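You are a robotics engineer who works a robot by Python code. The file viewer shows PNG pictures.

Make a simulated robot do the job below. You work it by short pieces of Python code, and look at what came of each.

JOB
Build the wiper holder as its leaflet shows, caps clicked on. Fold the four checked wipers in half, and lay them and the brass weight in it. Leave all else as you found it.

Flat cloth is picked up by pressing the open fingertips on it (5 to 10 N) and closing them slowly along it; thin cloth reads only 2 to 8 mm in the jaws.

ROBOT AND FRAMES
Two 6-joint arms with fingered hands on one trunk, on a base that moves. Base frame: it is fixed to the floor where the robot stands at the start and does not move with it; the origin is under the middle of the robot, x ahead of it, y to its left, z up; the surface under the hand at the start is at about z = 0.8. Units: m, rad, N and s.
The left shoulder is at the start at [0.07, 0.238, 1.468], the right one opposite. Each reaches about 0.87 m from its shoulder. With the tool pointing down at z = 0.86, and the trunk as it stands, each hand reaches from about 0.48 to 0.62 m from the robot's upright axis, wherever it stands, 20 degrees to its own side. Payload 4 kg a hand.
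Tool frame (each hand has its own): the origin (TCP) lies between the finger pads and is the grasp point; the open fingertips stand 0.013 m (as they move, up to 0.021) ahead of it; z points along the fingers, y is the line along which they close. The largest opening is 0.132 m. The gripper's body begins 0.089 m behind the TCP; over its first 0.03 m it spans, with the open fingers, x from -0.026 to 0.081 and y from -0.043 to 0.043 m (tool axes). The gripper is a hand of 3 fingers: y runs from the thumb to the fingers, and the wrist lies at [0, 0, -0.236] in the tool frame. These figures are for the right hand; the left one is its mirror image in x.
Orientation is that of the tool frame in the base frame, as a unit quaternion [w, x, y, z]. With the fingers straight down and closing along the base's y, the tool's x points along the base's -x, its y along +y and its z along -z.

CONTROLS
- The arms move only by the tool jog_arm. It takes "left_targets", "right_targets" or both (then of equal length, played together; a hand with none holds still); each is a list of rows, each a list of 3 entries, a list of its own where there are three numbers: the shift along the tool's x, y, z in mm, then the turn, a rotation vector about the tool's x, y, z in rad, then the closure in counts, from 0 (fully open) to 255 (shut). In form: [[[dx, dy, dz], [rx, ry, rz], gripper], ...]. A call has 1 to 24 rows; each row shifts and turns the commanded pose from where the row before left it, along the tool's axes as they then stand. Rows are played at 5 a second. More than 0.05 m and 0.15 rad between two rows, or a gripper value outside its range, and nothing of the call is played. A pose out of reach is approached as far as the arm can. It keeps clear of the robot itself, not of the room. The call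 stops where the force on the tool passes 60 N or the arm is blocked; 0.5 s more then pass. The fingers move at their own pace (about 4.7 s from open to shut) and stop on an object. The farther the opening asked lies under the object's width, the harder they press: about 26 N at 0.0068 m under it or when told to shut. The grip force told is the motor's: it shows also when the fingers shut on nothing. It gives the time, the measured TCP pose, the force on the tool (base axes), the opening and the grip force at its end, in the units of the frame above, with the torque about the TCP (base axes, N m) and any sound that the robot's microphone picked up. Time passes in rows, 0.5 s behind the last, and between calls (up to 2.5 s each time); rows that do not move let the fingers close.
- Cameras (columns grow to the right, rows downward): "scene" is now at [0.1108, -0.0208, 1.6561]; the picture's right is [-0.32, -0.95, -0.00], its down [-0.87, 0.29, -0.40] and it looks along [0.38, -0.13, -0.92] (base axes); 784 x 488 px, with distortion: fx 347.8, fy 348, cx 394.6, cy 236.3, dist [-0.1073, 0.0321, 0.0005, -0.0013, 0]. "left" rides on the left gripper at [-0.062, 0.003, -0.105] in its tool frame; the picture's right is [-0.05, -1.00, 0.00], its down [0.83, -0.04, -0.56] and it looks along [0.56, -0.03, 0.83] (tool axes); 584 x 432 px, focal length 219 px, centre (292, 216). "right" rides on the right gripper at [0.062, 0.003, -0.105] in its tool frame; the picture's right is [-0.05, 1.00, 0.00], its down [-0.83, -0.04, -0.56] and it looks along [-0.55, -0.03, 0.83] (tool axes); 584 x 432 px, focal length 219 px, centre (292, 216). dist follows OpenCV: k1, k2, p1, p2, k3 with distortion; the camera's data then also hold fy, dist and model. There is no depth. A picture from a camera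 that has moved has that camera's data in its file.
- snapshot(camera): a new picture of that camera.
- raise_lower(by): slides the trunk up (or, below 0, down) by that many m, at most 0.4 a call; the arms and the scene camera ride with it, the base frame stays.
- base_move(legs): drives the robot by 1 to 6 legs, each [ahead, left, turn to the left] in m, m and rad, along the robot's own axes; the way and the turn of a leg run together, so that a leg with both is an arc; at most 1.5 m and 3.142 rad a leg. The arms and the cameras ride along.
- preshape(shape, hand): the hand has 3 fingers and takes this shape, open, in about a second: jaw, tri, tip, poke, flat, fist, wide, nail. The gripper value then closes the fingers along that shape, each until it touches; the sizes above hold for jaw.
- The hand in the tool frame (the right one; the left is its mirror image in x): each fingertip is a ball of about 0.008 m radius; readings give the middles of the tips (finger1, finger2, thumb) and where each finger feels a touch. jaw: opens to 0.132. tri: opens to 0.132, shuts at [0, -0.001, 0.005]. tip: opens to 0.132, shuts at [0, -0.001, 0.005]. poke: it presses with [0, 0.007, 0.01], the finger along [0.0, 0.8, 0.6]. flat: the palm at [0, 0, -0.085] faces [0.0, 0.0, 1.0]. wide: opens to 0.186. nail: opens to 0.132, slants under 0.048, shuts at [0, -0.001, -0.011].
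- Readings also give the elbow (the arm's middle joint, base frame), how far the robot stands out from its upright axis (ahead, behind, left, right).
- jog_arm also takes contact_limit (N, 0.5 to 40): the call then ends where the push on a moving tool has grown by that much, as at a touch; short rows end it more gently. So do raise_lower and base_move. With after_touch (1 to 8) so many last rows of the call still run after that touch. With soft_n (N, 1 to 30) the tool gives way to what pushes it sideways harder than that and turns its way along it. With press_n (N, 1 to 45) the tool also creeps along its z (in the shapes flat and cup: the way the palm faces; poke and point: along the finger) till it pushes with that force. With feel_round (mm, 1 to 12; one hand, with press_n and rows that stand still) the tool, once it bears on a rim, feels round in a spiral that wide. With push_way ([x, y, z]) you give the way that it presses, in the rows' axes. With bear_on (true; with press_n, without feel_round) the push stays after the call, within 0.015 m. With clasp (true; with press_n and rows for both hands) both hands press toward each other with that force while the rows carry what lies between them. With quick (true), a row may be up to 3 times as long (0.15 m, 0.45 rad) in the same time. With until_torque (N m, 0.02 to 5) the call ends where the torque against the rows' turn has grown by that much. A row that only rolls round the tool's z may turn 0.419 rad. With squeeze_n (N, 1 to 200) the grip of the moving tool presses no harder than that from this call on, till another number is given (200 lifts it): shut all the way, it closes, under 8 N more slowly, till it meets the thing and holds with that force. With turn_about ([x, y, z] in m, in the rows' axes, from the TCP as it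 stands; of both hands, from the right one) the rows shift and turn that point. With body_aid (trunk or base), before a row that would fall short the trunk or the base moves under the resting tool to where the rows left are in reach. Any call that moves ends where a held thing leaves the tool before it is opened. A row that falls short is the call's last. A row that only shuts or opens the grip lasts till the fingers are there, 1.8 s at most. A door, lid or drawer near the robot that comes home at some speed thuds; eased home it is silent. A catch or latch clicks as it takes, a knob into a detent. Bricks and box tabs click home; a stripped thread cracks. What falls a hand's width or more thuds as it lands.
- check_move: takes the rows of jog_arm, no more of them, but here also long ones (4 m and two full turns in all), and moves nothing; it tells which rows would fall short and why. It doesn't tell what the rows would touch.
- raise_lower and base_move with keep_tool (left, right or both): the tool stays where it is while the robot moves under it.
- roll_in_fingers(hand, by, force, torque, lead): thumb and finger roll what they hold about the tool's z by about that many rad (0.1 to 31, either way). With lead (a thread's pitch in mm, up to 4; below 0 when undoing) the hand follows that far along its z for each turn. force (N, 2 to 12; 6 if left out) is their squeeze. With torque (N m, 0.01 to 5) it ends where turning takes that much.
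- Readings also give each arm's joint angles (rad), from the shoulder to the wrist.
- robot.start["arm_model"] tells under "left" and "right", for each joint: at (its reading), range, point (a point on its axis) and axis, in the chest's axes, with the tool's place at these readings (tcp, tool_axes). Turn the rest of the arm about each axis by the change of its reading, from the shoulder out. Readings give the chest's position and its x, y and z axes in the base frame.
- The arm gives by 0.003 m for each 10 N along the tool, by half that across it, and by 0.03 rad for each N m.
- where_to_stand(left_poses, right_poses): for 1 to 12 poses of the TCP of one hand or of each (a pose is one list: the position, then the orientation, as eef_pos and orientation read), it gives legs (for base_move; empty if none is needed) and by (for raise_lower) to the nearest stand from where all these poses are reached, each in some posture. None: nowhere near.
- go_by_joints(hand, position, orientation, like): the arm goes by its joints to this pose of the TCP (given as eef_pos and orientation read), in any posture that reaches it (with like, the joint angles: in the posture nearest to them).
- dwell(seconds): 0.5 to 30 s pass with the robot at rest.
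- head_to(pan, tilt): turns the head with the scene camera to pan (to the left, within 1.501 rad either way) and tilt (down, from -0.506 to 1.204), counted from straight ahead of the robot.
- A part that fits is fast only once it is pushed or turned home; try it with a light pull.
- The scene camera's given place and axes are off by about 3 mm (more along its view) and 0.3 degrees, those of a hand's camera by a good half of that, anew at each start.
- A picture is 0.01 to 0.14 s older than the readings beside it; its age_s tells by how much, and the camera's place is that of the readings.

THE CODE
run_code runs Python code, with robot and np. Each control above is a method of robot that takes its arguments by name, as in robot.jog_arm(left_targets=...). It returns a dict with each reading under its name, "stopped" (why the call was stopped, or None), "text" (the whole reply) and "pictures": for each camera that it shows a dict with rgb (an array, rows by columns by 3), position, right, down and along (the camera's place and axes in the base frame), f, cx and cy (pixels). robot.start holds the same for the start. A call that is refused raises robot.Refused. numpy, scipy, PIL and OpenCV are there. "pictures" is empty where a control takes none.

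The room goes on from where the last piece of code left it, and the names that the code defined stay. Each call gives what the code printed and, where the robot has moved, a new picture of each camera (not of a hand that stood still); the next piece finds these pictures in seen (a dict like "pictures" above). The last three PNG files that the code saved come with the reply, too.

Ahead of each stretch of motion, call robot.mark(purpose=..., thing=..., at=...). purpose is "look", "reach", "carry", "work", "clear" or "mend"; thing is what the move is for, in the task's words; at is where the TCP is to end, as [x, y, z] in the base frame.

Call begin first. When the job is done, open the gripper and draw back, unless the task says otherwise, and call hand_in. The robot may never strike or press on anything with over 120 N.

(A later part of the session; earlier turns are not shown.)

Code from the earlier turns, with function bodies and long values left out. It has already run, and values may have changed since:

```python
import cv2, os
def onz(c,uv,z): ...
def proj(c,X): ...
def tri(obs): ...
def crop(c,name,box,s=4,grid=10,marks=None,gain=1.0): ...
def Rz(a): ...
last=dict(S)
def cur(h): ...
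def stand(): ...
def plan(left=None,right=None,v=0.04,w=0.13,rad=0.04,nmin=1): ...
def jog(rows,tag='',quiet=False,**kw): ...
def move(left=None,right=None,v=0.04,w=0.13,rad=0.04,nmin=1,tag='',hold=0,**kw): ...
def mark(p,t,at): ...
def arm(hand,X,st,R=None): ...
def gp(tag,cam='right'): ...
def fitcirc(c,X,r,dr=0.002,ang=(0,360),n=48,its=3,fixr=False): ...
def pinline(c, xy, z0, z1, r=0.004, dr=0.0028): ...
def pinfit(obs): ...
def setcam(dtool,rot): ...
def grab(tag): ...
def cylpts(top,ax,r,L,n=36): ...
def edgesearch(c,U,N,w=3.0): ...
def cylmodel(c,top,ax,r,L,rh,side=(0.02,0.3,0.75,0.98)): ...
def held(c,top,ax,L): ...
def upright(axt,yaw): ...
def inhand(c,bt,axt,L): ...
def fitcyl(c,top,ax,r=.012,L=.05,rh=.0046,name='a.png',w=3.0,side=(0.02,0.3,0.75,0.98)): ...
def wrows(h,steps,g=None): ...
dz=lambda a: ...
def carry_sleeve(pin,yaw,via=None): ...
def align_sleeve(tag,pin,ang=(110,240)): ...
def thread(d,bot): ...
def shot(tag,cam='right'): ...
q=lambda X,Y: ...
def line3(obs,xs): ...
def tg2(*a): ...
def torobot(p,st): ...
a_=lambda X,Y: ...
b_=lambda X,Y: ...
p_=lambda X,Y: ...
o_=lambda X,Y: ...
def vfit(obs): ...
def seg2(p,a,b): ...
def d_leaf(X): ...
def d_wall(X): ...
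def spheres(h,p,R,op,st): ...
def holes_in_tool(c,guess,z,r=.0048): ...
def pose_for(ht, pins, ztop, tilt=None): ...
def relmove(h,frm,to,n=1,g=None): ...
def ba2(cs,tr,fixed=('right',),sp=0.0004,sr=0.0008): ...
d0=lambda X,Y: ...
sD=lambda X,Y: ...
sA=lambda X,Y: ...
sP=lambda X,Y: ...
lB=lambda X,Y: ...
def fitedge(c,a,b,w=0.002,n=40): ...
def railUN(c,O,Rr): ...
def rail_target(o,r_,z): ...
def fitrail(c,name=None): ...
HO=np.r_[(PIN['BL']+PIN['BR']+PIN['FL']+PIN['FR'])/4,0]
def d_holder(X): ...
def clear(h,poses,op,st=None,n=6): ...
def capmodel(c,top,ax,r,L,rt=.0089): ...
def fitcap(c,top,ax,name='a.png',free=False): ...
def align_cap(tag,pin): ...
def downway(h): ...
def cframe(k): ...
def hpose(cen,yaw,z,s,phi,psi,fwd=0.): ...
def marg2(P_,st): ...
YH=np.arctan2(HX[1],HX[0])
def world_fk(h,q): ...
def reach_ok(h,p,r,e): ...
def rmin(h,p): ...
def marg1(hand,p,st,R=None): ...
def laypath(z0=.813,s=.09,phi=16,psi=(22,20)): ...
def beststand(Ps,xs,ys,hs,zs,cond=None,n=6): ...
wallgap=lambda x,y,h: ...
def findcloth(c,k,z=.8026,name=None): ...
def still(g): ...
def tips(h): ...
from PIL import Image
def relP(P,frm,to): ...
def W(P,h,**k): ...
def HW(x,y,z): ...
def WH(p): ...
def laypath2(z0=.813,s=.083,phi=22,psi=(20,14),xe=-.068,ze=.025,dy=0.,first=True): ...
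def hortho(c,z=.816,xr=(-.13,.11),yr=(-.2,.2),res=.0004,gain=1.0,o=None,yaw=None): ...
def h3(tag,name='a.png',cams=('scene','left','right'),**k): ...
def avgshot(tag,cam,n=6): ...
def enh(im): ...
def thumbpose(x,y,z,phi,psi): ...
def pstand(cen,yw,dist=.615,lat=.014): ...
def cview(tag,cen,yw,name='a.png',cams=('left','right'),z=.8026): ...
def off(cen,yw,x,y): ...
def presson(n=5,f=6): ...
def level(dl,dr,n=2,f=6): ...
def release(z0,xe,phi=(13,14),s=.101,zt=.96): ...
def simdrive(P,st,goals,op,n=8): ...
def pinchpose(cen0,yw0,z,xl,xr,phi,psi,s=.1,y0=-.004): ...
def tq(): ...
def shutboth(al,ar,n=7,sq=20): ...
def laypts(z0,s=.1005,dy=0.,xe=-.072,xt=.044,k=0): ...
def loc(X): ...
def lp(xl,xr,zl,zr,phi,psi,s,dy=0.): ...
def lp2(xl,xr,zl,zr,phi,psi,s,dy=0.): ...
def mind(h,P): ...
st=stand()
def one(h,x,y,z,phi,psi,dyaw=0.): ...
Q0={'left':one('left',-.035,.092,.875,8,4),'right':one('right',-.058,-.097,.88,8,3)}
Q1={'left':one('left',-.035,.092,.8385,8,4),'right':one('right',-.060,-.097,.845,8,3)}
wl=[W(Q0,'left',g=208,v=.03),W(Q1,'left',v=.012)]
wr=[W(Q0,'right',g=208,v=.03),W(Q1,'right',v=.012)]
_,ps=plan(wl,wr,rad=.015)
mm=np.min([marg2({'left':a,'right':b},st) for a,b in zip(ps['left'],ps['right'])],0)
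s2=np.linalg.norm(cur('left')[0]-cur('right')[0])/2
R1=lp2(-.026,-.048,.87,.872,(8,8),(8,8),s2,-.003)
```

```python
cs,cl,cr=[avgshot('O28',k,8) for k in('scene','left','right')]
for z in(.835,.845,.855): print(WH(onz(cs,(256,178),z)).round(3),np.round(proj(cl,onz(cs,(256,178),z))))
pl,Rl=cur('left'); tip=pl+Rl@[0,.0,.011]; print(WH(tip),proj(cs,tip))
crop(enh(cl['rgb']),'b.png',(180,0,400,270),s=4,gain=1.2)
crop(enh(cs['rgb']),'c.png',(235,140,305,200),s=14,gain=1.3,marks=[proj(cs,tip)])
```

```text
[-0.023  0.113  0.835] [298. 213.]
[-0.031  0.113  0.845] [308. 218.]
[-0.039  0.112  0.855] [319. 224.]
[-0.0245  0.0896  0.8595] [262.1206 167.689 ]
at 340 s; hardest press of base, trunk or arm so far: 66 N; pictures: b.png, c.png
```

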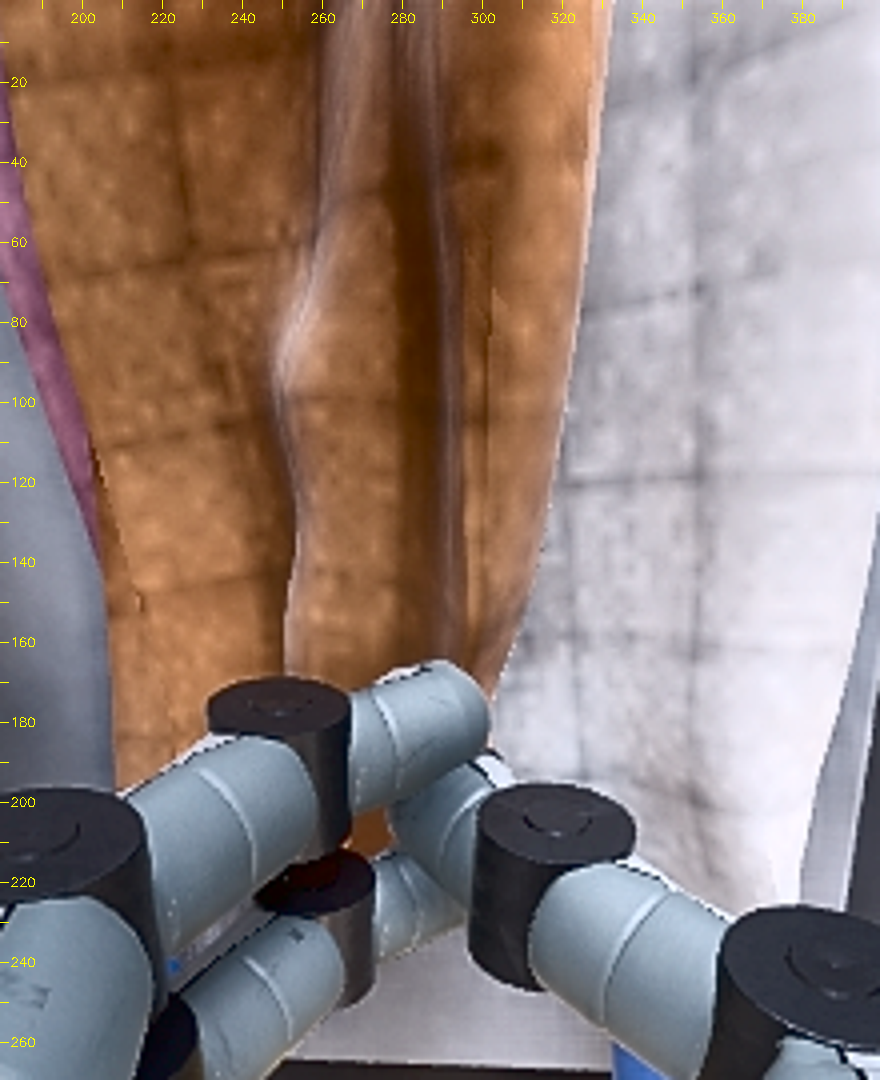

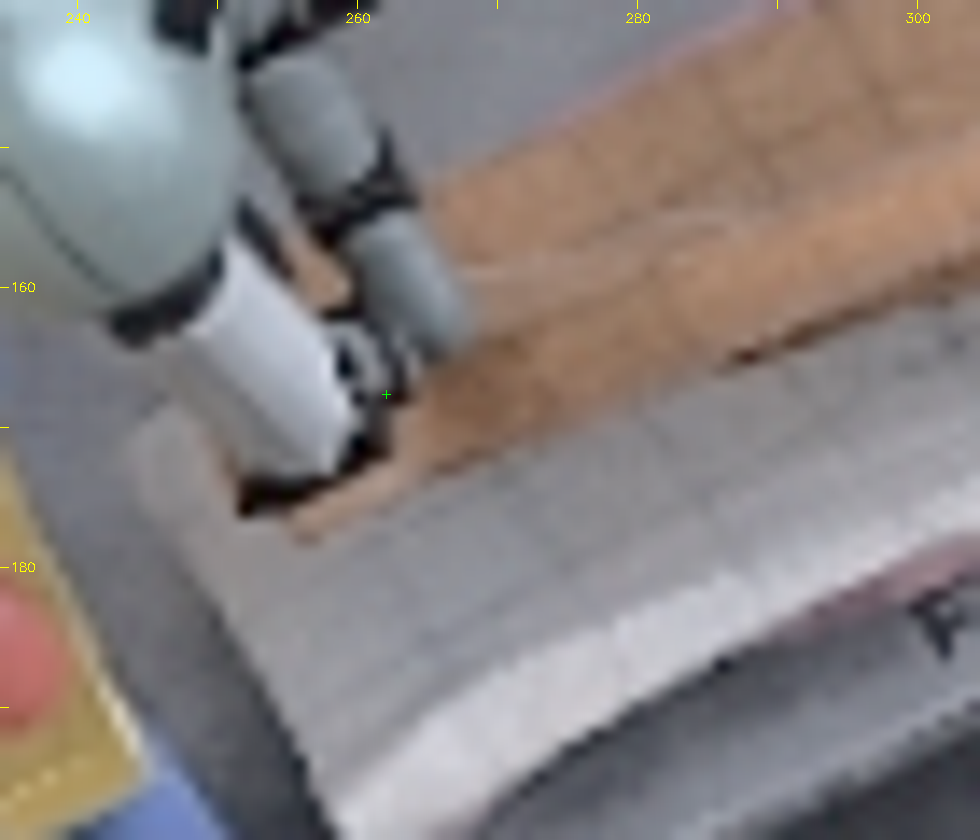

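```python
ims=[]
for z in(.83,.84,.85):
    ims.append(np.hstack([enh(hortho(c,z=z,xr=(-.07,.06),yr=(-.06,.14),res=.00031)) for c in(cl,cs)]))
Image.fromarray(np.vstack(ims)).save('a.png')
for uv in((332,5),(326,70),(318,130),(306,170),(290,10),(292,80),(293,150),(262,10),(249,90),(252,160)):
    print(uv,[WH(onz(cl,uv,z)).round(3)[:2].tolist() for z in(.83,.845,.86)])
```

```text
(332, 5) [[-0.046, -0.003], [-0.046, 0.002], [-0.046, 0.007]]
(326, 70) [[-0.043, 0.025], [-0.043, 0.027], [-0.043, 0.03]]
(318, 130) [[-0.038, 0.057], [-0.039, 0.056], [-0.039, 0.055]]
(306, 170) [[-0.03, 0.083], [-0.031, 0.079], [-0.032, 0.076]]
(290, 10) [[-0.024, -0.003], [-0.026, 0.002], [-0.028, 0.007]]
(292, 80) [[-0.023, 0.029], [-0.025, 0.03], [-0.027, 0.032]]
(293, 150) [[-0.022, 0.069], [-0.024, 0.067], [-0.026, 0.065]]
(262, 10) [[-0.009, -0.005], [-0.013, 0.0], [-0.016, 0.005]]
(249, 90) [[0.004, 0.032], [-0.001, 0.033], [-0.005, 0.035]]
(252, 160) [[0.008, 0.075], [0.003, 0.072], [-0.002, 0.069]]
at 340 s; hardest press of base, trunk or arm so far: 66 N; pictures: a.png
```

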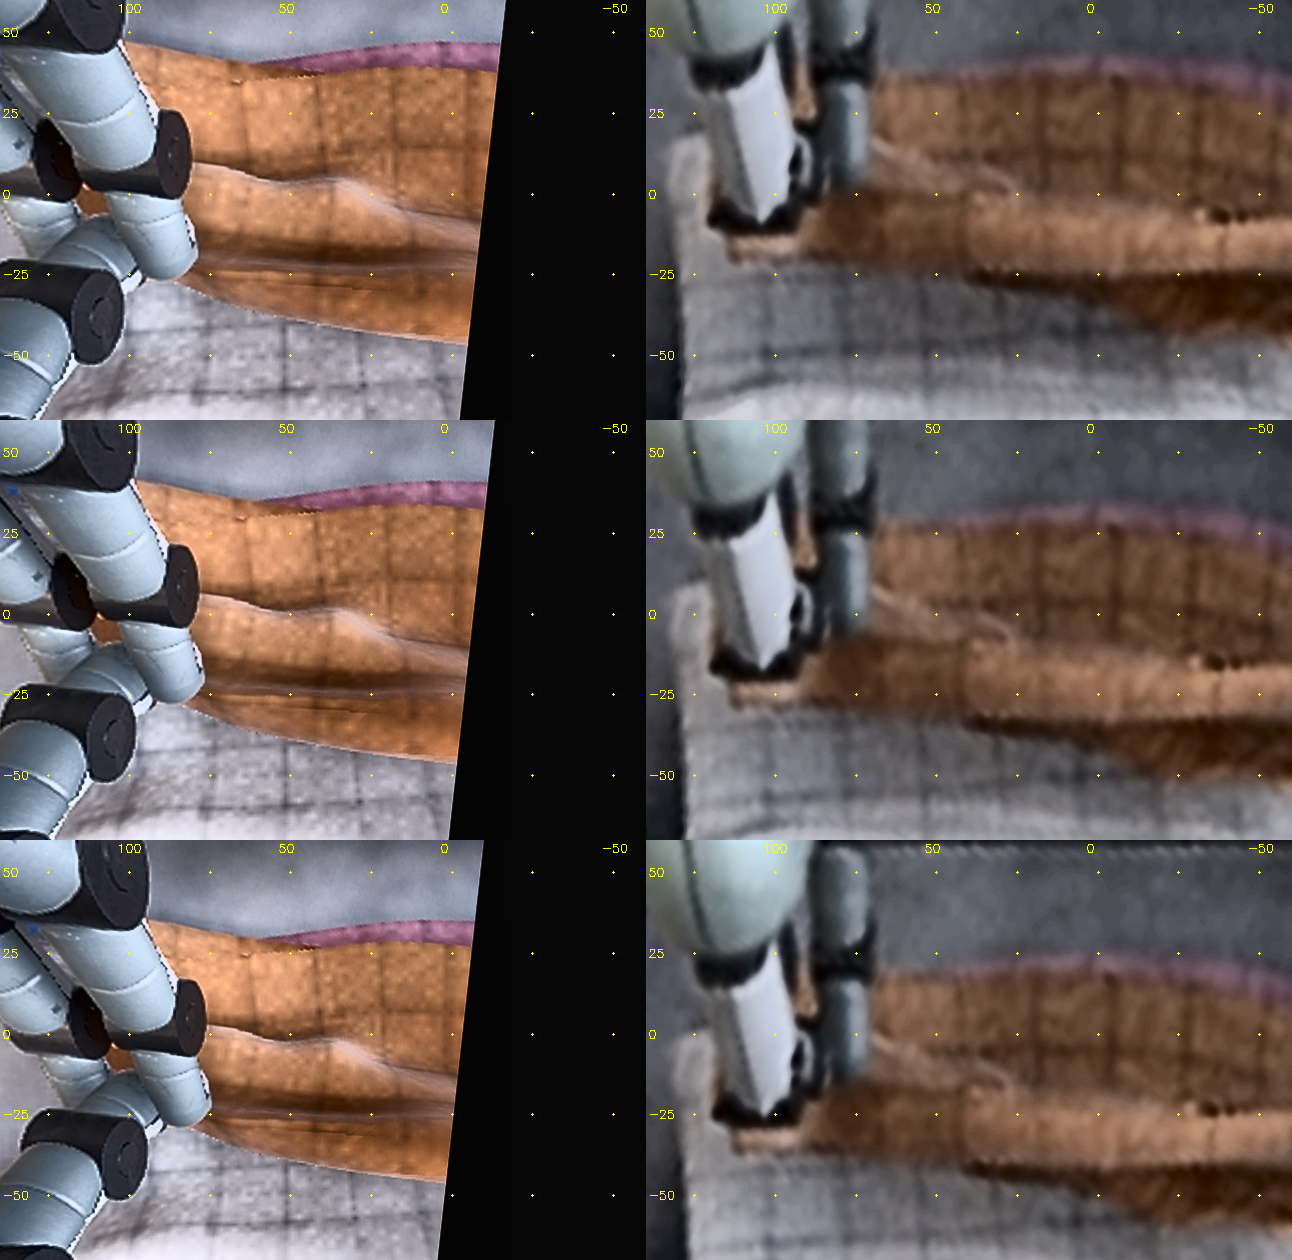

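```python
Q0={'left':one('left',-.036,.074,.872,15,20),'right':one('right',-.036,-.095,.895,8,10)}
Q1={'left':one('left',-.034,.074,.843,15,20),'right':Q0['right']}
print(marg2(Q0,st),marg2(Q1,st)); clear('left',[Q1['left']],.025,st,n=3)
if min(marg2(Q0,st))>.025:
    mark('mend','orange wiper',Q1['left'][0])
    r=move([W(Q0,'left',g=205)],[W(Q0,'right')],v=.01,hold=1)
    cs,cl,cr=[avgshot('O29',k,6) for k in('scene','left','right')]
    ims=[]
    for z in(.835,.845,.855):
        ims.append(np.hstack([enh(hortho(c,z=z,xr=(-.07,.06),yr=(-.06,.14),res=.00031)) for c in(cl,cs)]))
    Image.fromarray(np.vstack(ims)).save('a.png')
```

```text
[-0.022, 0.063] [-0.01, 0.063]
[(0.0391, ('holder', 'mid'), 0), (0.0398, ('holder', 'palm'), 0), (0.0403, ('holder', 'pip'), 0)]
at 340 s; hardest press of base, trunk or arm so far: 66 N; pictures: none, as the robot has not moved
```

```python
for y in(.074,.08):
  for phi,psi in((15,10),(18,14),(20,16),(22,18),(12,6)):
    print(y,phi,psi,[round(marg1('left',*(lambda P:(P[0],st,P[1]))(one('left',-.036,y,z,phi,psi))),3) for z in(.872,.843)])
```

```text
0.074 15 10 [np.float64(0.066), np.float64(0.071)]
0.074 18 14 [np.float64(0.052), np.float64(0.057)]
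0.074 20 16 [np.float64(0.05), np.float64(0.054)]
0.074 22 18 [np.float64(0.049), np.float64(0.053)]
0.074 12 6 [np.float64(0.081), np.float64(0.087)]
0.08 15 10 [np.float64(0.075), np.float64(0.08)]
0.08 18 14 [np.float64(0.062), np.float64(0.065)]
0.08 20 16 [np.float64(0.06), np.float64(0.063)]
0.08 22 18 [np.float64(0.059), np.float64(0.063)]
0.08 12 6 [np.float64(0.089), np.float64(0.094)]
at 340 s; hardest press of base, trunk or arm so far: 66 N; pictures: none, as the robot has not moved
```

```python
Q0={'left':one('left',-.036,.074,.868,17,14),'right':one('right',-.036,-.095,.895,8,10)}
print(marg2(Q0,st))
if min(marg2(Q0,st))>.025:
    mark('mend','orange wiper',HW(-.034,.074,.843))
    r=move([W(Q0,'left',g=205)],[W(Q0,'right')],v=.01,hold=1)
    cs,cl,cr=[avgshot('O29',k,6) for k in('scene','left','right')]
    ims=[]
    for z in(.835,.845,.855):
        ims.append(np.hstack([enh(hortho(c,z=z,xr=(-.07,.06),yr=(-.06,.14),res=.00031)) for c in(cl,cs)]))
    Image.fromarray(np.vstack(ims)).save('a.png')
```

```text
[0.046, 0.063]
t 341.1 stopped: None
  left [ 0.3551 -0.1589  0.8682] rpy [ 0.259 -0.288 -1.759] F [-0.3, 0.3, 0.1] T [-0.05, -0.03, 0.01] open 0.0253 grip 0.1
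  right [ 0.3356 -0.3268  0.895 ] rpy [ 0.175  0.131 -1.659] F [-0.3, 0.8, -0.4] T [-0.11, -0.07, -0.03] open 0.0 grip 14.2
  | left joints allow a turn about the tool's z of: [3.142, -2.618]
  | right joints allow a turn about the tool's z of: [2.967, -2.793]
  | hardest press of base, trunk or arm so far: 66 N
at 341 s; hardest press of base, trunk or arm so far: 66 N; pictures: scene, right, left, a.png
```

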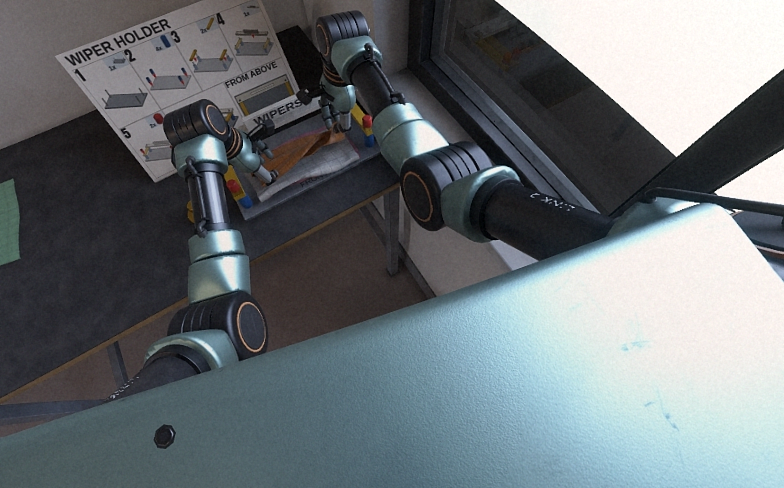

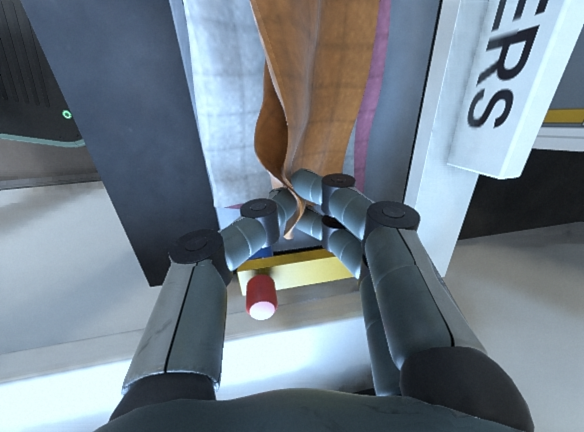

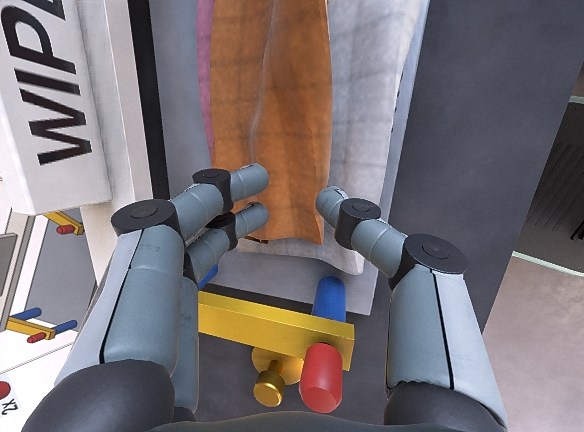

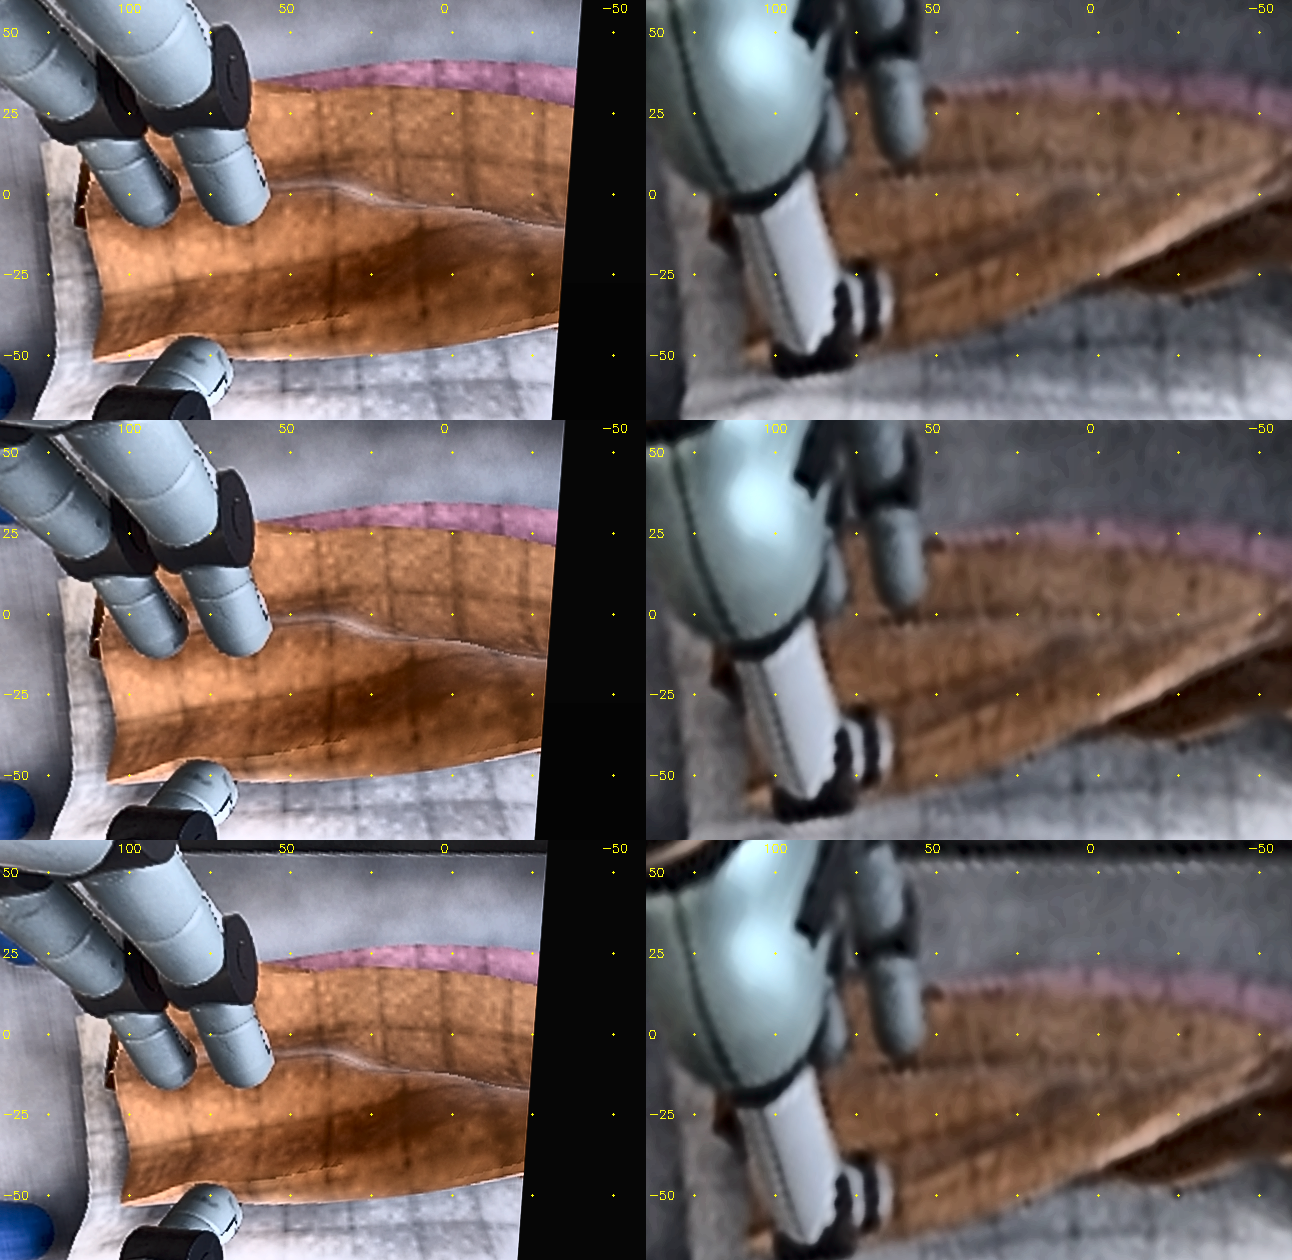

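```python
N=[{'left':one('left',-.008,.078,.868,12,14),'right':one('right',-.040,-.096,.893,8,10)},
   {'left':one('left',-.003,.080,.8435,10,12),'right':one('right',-.052,-.097,.884,10,10)},
   {'left':one('left',-.014,.080,.8425,10,11),'right':one('right',-.066,-.099,.868,12,10)},
   {'left':one('left',-.024,.080,.8425,10,10),'right':one('right',-.073,-.100,.855,13,10)}]
wl=[W(P,'left') for P in N]; wr=[W(P,'right') for P in N]
print([marg2(P,st) for P in N]); clear('left',[P['left'] for P in N],.025,st,n=3); clear('right',[P['right'] for P in N],0,st,n=3)
print([[WH(P['left'][0]+P['left'][1]@np.array(t)).round(3).tolist() for t in last['left_fingertips']] for P in N[1:2]])
```

```text
[[0.08, 0.058], [0.104, 0.059], [0.089, 0.062], [0.075, 0.066]]
[(0.0058, ('holder', 'pip'), 1), (0.0071, ('holder', 'mid'), 1), (0.0146, ('holder', 'dip'), 1)]
[(0.0176, ('holder', 'dip'), 3), (0.018, ('holder', 'mid'), 3), (0.0212, ('holder', 'pip'), 3)]
[[[0.016, 0.067, 0.845], [0.019, 0.091, 0.841], [-0.024, 0.079, 0.835]]]
at 341 s; hardest press of base, trunk or arm so far: 66 N; pictures: none, as the robot has not moved
```

```python
N[0]['left']=one('left',-.009,.078,.868,13,16); N[1]['left']=one('left',-.005,.080,.8445,12,16); N[2]['left']=one('left',-.015,.080,.843,12,13); N[3]['left']=one('left',-.026,.080,.8425,11,10)
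wl=[W(P,'left',n=2) for P in N]; wr=[W(P,'right',n=2) for P in N]
_,ps=plan(wl,wr,v=.014,rad=.004)
mm=np.min([marg2({'left':a,'right':b},st) for a,b in zip(ps['left'],ps['right'])],0); print(mm); clear('left',ps['left'],.025,st,n=2)
if mm.min()>.025:
    mark('mend','orange wiper',N[-1]['left'][0])
    r=move(wl,wr,v=.014,rad=.004)
    cs,cl,cr=[avgshot('O30',k,5) for k in('scene','left','right')]
    Image.fromarray(np.vstack([enh(hortho(cl,z=.828,xr=(-.09,.07),yr=(-.02,.14),res=.0002)),enh(hortho(cr,z=.828,xr=(-.09,.07),yr=(-.15,.01),res=.0002))])).save('a.png')
    crop(enh(cs['rgb']),'c.png',(235,115,370,215),s=8,gain=1.3)
```

```text
[0.05  0.058]
[(0.013, ('holder', 'mid'), 3), (0.0132, ('holder', 'pip'), 4)]
t 343.2 stopped: None
  left [ 0.3658 -0.1544  0.8425] rpy [ 0.174 -0.192 -1.719] F [0.0, 0.0, 0.3] T [-0.01, -0.01, 0.01] open 0.0255 grip 0.1
  right [ 0.2985 -0.3274  0.8556] rpy [ 0.176  0.224 -1.654] F [-0.3, 0.9, -0.4] T [-0.12, -0.08, -0.04] open 0.0 grip 13.9
  | left joints allow a turn about the tool's z of: [3.316, -2.618]
  | right joints allow a turn about the tool's z of: [3.142, -2.793]
  | hardest press of base, trunk or arm so far: 66 N
at 343 s; hardest press of base, trunk or arm so far: 66 N; pictures: scene, right, left, a.png, c.png
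```

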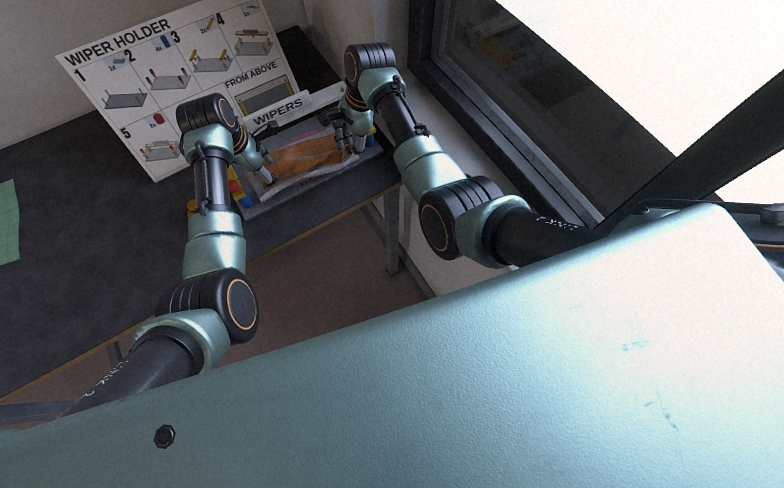

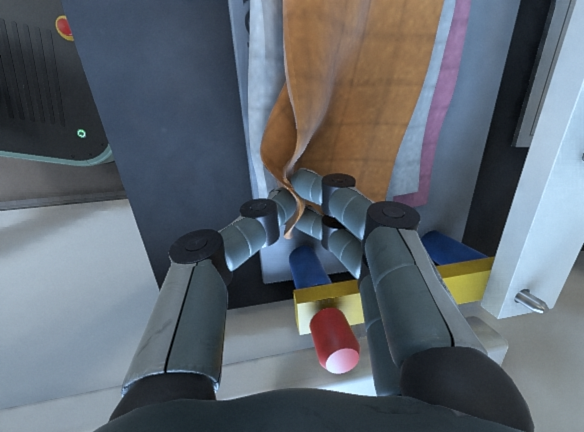

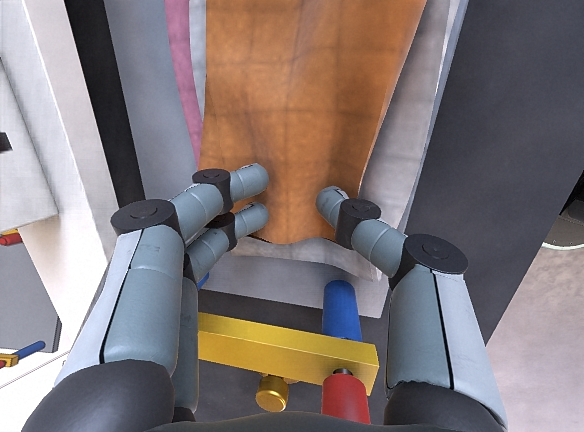

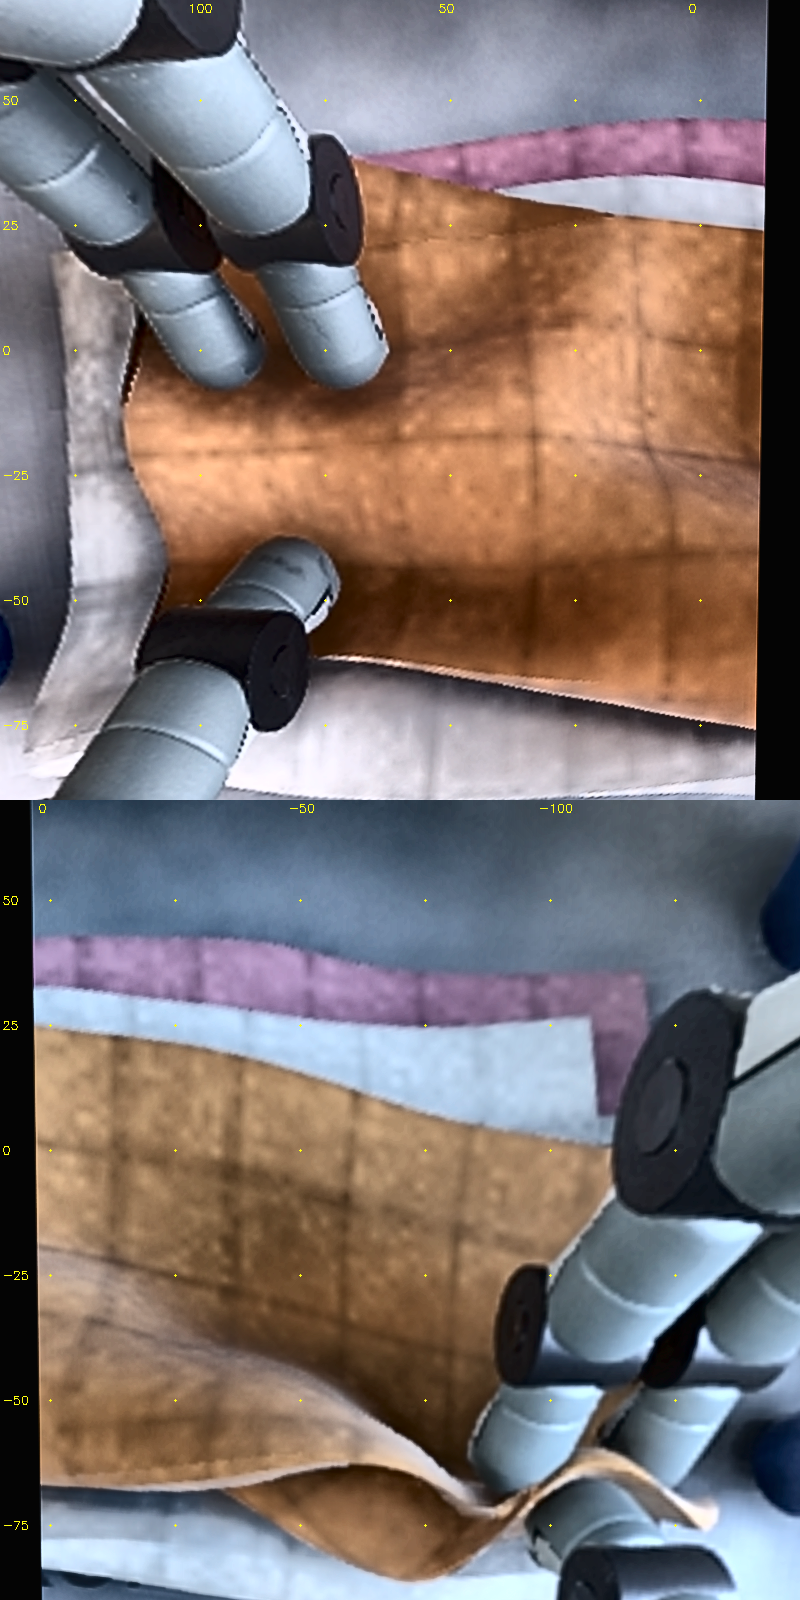

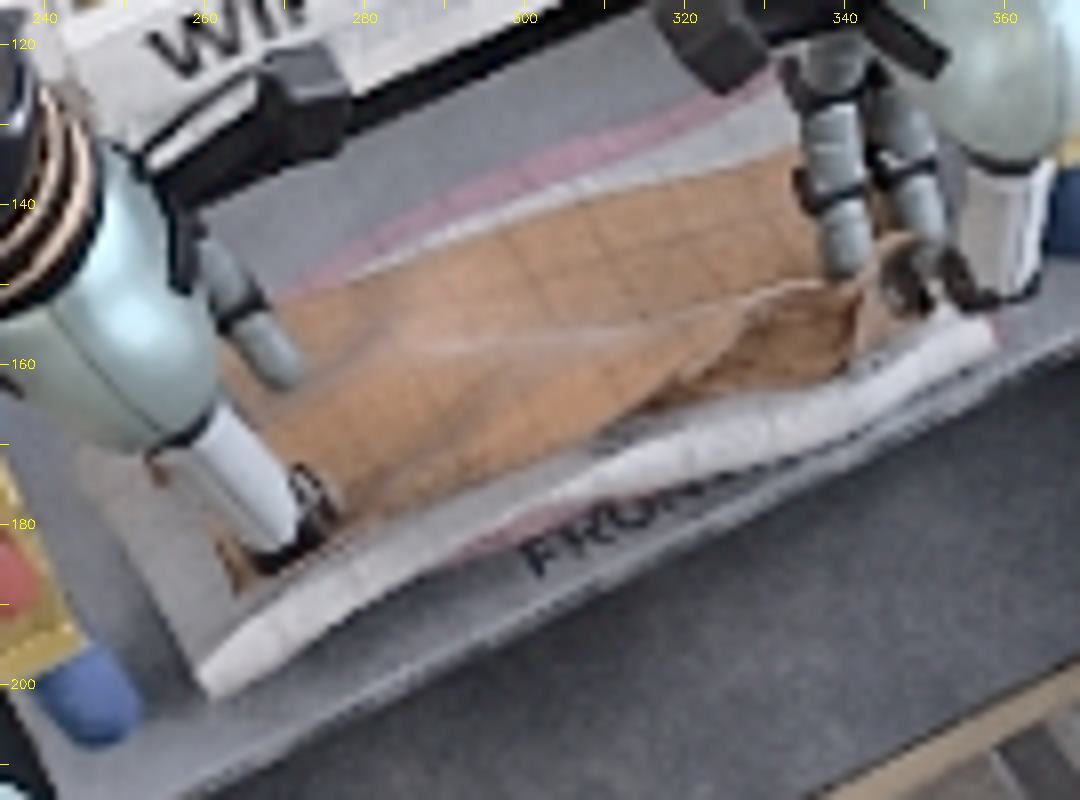

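```python
U1={'left':one('left',-.028,.082,.862,11,9),'right':one('right',-.079,-.100,.866,13,8)}; U2={'left':one('left',-.034,.09,.91,11,8),'right':one('right',-.066,-.1,.91,12,7)}; U3=hpose(HO,YH,.965,.1,(11,10),7,-.04)
wl=[W(U1,'left',g=205,v=.01),W(U2,'left',g=170,v=.02),W(U3,'left',v=.03)]; wr=[W(U1,'right',g=170,v=.008),W(U2,'right',v=.02),W(U3,'right',v=.03)]
rows,ps=plan(wl,wr,rad=.012)
mm=np.min([marg2({'left':a,'right':b},st) for a,b in zip(ps['left'],ps['right'])],0); print(mm)
for h in ps: clear(h,[cur(h)]+ps[h],0.044,st,n=2)
if mm.min()>.025:
    mark('clear','orange wiper',U3['right'][0])
    r=jog({'left':[still(205)]+rows['left'],'right':[still(170)]+rows['right']})
    for cam in('left','right','scene'): avgshot('O31',cam,4)
    h3('O31',res=.0005,z=.824)
    crop(enh(gp('O31','scene')['rgb']),'c.png',(225,105,380,215),s=7,gain=1.3)
```

```text
[0.079 0.065]
[(0.0196, ('holder', 'pip'), 0), (0.0233, ('holder', 'mid'), 0)]
[(0.0181, ('holder', 'dip'), 0), (0.0196, ('holder', 'mid'), 0)]
t 346.3 stopped: None
  left [ 0.3542 -0.133   0.9648] rpy [ 0.128 -0.193 -1.711] F [-0.4, 0.2, 0.6] T [-0.01, -0.06, 0.03] open 0.0432 grip 0.0
  right [ 0.3305 -0.3317  0.9647] rpy [ 0.127  0.183 -1.659] F [-0.3, 0.7, -0.5] T [-0.09, -0.07, -0.02] open 0.044 grip 0.0
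  | left joints allow a turn about the tool's z of: [3.316, -2.618]
  | right joints allow a turn about the tool's z of: [2.967, -2.793]
  | hardest press of base, trunk or arm so far: 66 N
at 346 s; hardest press of base, trunk or arm so far: 66 N; pictures: scene, right, left, a.png, c.png
```

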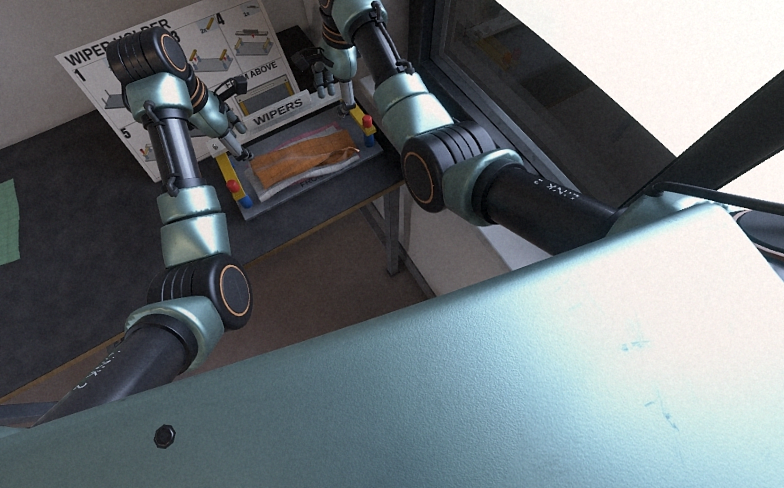

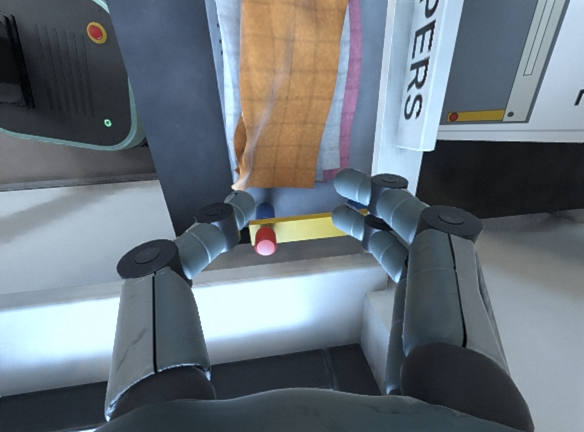

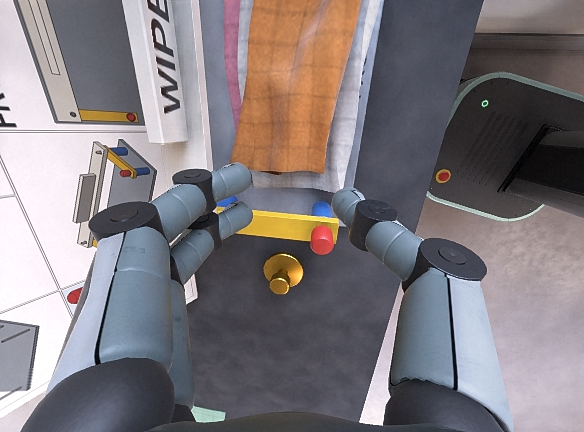

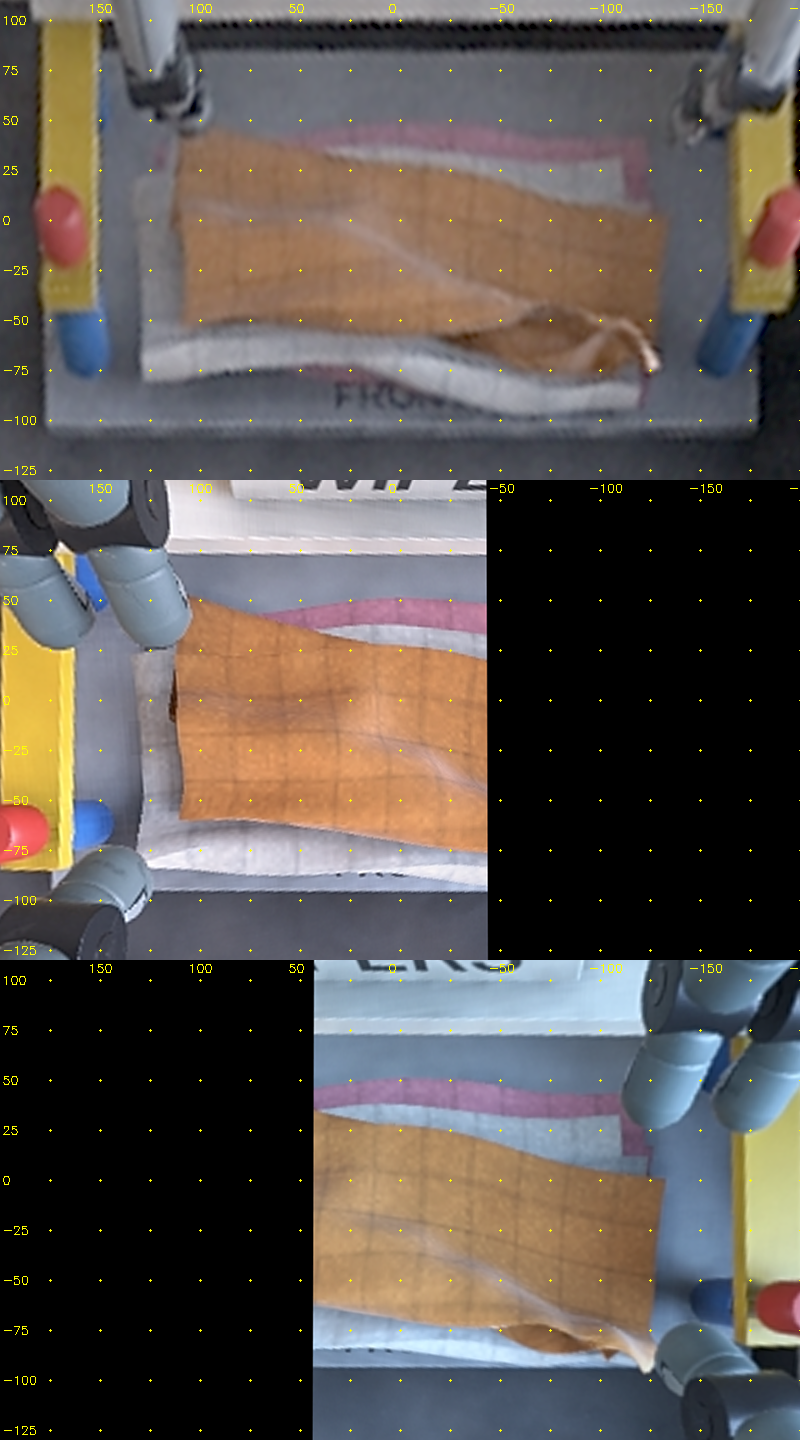

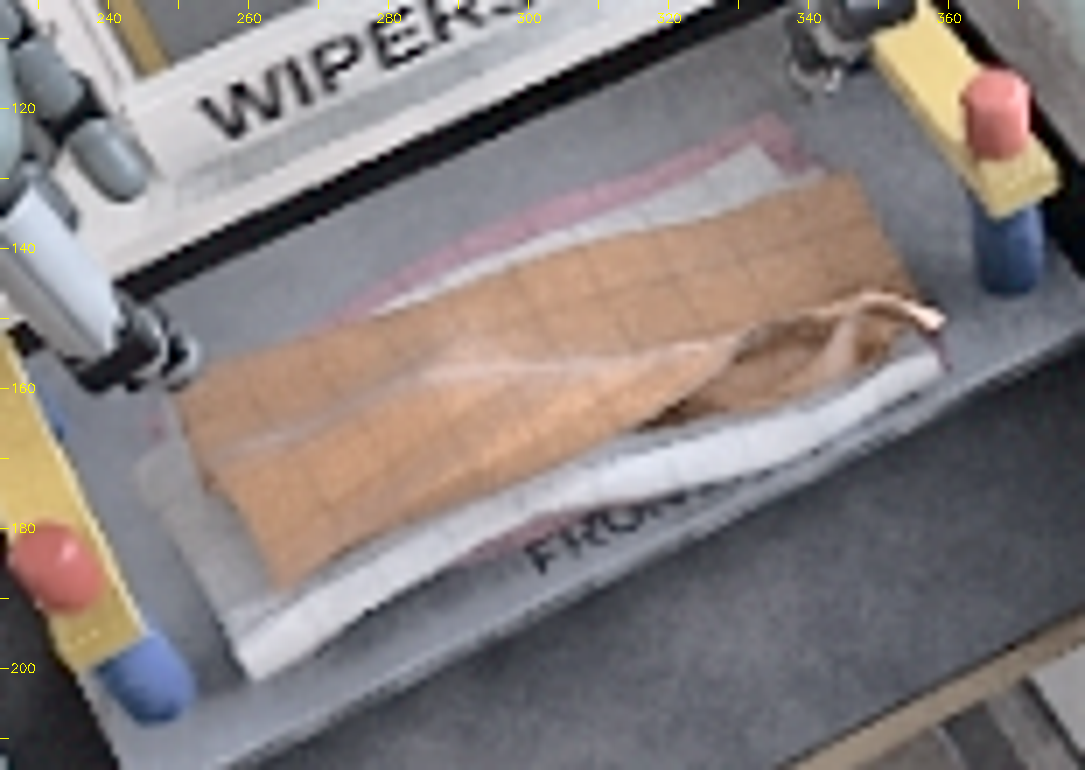

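```python
cenG,ywG=cframe('green'); print(cenG,ywG)
c=gp('W0','scene'); print('leg foot',onz(c,(337,305),0.0),onz(c,(331,300),0.0),onz(c,(343,303),0.0)); 
crop(c,'a.png',(260,215,400,325),s=7,gain=1.6)
for dist in(.68,.69,.70,.71):
  for zc in(1.12,1.15,1.18,1.21,1.24):
    s0=(*pstand(cenG,ywG,dist,.014),zc)
    Ps=[hpose(cenG,ywG,z,.1,ph,ps) for z,ph,ps in((.813,2,.3),(.87,3,2),(.96,6,8))]
    A_=arm('left',*[Ps[0]['left'][0],s0,Ps[0]['left'][1]])
    print(dist,zc,np.round(s0[:2],3),[marg2(P,s0) for P in Ps],'elbow',np.round(A_['elbow'],2))
```

```text
[0.7058 0.5252] -0.14837015075809515
leg foot [0.3334 0.685  0.    ] [0.365 0.701 0.   ] [0.3308 0.6578 0.    ]
0.68 1.12 [0.035 0.64 ] [[0.031, 0.049], [0.066, 0.083], [0.054, 0.028]] elbow [0.43 0.75 1.02]
0.68 1.15 [0.035 0.64 ] [[0.019, 0.036], [0.062, 0.079], [0.093, 0.067]] elbow [0.42 0.75 1.05]
0.68 1.18 [0.035 0.64 ] [[0.002, 0.02], [0.053, 0.07], [0.138, 0.113]] elbow [0.43 0.75 1.08]
0.68 1.21 [0.035 0.64 ] [[-0.018, -0.001], [0.04, 0.057], [0.138, 0.141]] elbow [0.43 0.75 1.13]
0.68 1.24 [0.035 0.64 ] [[-0.043, -0.026], [0.023, 0.04], [0.135, 0.135]] elbow [0.43 0.75 1.15]
0.69 1.12 [0.025 0.641] [[0.002, 0.019], [0.037, 0.054], [0.099, 0.071]] elbow [0.43 0.75 1.05]
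0.69 1.15 [0.025 0.641] [[-0.01, 0.007], [0.033, 0.05], [0.113, 0.108]] elbow [0.43 0.75 1.1 ]
0.69 1.18 [0.025 0.641] [[-0.026, -0.009], [0.024, 0.041], [0.117, 0.133]] elbow [0.43 0.75 1.11]
0.69 1.21 [0.025 0.641] [[-0.046, -0.03], [0.011, 0.028], [0.116, 0.132]] elbow [0.42 0.75 1.13]
0.69 1.24 [0.025 0.641] [[-0.07, -0.054], [-0.005, 0.011], [0.112, 0.127]] elbow [0.42 0.75 1.15]
0.7 1.12 [0.016 0.643] [[-0.027, -0.01], [0.008, 0.024], [0.075, 0.09]] elbow [0.42 0.75 1.08]
0.7 1.15 [0.016 0.643] [[-0.039, -0.022], [0.004, 0.02], [0.083, 0.099]] elbow [0.42 0.75 1.1 ]
0.7 1.18 [0.016 0.643] [[-0.055, -0.038], [-0.005, 0.012], [0.087, 0.103]] elbow [0.42 0.75 1.12]
0.7 1.21 [0.016 0.643] [[-0.075, -0.058], [-0.017, -0.001], [0.087, 0.103]] elbow [0.42 0.75 1.13]
0.7 1.24 [0.016 0.643] [[-0.098, -0.082], [-0.034, -0.018], [0.082, 0.098]] elbow [0.41 0.76 1.15]
0.71 1.12 [0.006 0.644] [[-0.056, -0.039], [-0.022, -0.005], [0.046, 0.061]] elbow [0.41 0.75 1.09]
0.71 1.15 [0.006 0.644] [[-0.068, -0.051], [-0.026, -0.009], [0.054, 0.069]] elbow [0.41 0.75 1.1 ]
0.71 1.18 [0.006 0.644] [[-0.083, -0.067], [-0.034, -0.018], [0.058, 0.074]] elbow [0.41 0.76 1.12]
0.71 1.21 [0.006 0.644] [[-0.103, -0.087], [-0.046, -0.03], [0.058, 0.073]] elbow [0.41 0.76 1.13]
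0.71 1.24 [0.006 0.644] [[-0.127, -0.11], [-0.063, -0.047], [0.053, 0.068]] elbow [0.4  0.76 1.15]
at 346 s; hardest press of base, trunk or arm so far: 66 N; pictures: a.png
```

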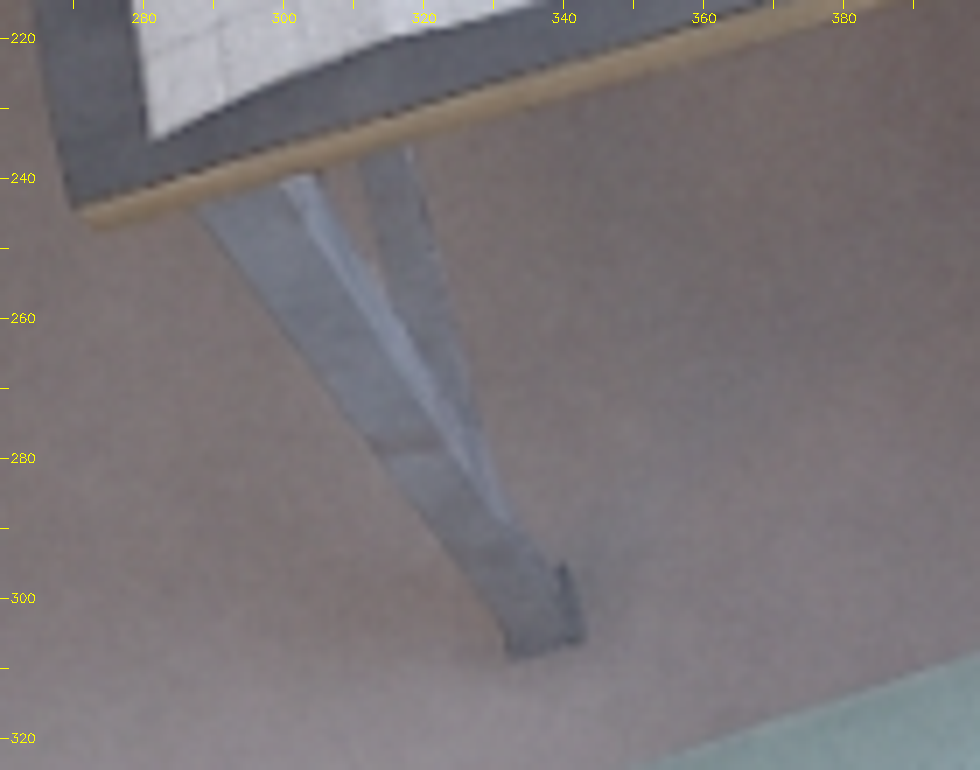

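```python
cl,cr=gp('O31','left'),gp('O31','right'); st=stand()
def RB(X): return np.round(Rz(-st[2])@(np.array(X)-[st[0],st[1],0]),3)
X,e=tri([(cl,(443,176)),(cr,(94,31))]); print('estop',RB(X),e)
X,e=tri([(cl,(486,103)),(cr,(106,122))]); print('led',RB(X),e); zb=X[2]
for z in(zb,zb-.1,0.05): print(z,[RB(onz(cl,uv,z)).tolist() for uv in((428,178),(445,125),(465,82),(500,72))],[RB(onz(cr,uv,z)).tolist() for uv in((139,130),(125,146))])
crop(cl,'a.png',(400,50,584,240),s=5,gain=1.3); crop(cr,'b.png',(0,0,180,170),s=5,gain=1.3)
```

```text
estop [0.163 0.115 0.281] [array([0.3, 0. ]), array([0.4, 0.1])]
led [ 0.165 -0.114  0.285] [array([-0.6, -0. ]), array([-0.6,  0. ])]
0.28517355571807734 [[0.209, 0.136, 0.285], [0.242, -0.029, 0.285], [0.249, -0.148, 0.285], [0.172, -0.194, 0.285]] [[0.258, -0.121, 0.285], [0.213, -0.178, 0.285]]
0.18517355571807734 [[0.157, 0.143, 0.185], [0.195, -0.043, 0.185], [0.202, -0.177, 0.185], [0.116, -0.228, 0.185]] [[0.209, -0.132, 0.185], [0.159, -0.196, 0.185]]
0.05 [[0.088, 0.152, 0.05], [0.131, -0.062, 0.05], [0.14, -0.216, 0.05], [0.041, -0.275, 0.05]] [[0.144, -0.147, 0.05], [0.086, -0.22, 0.05]]
at 346 s; hardest press of base, trunk or arm so far: 66 N; pictures: a.png, b.png
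```

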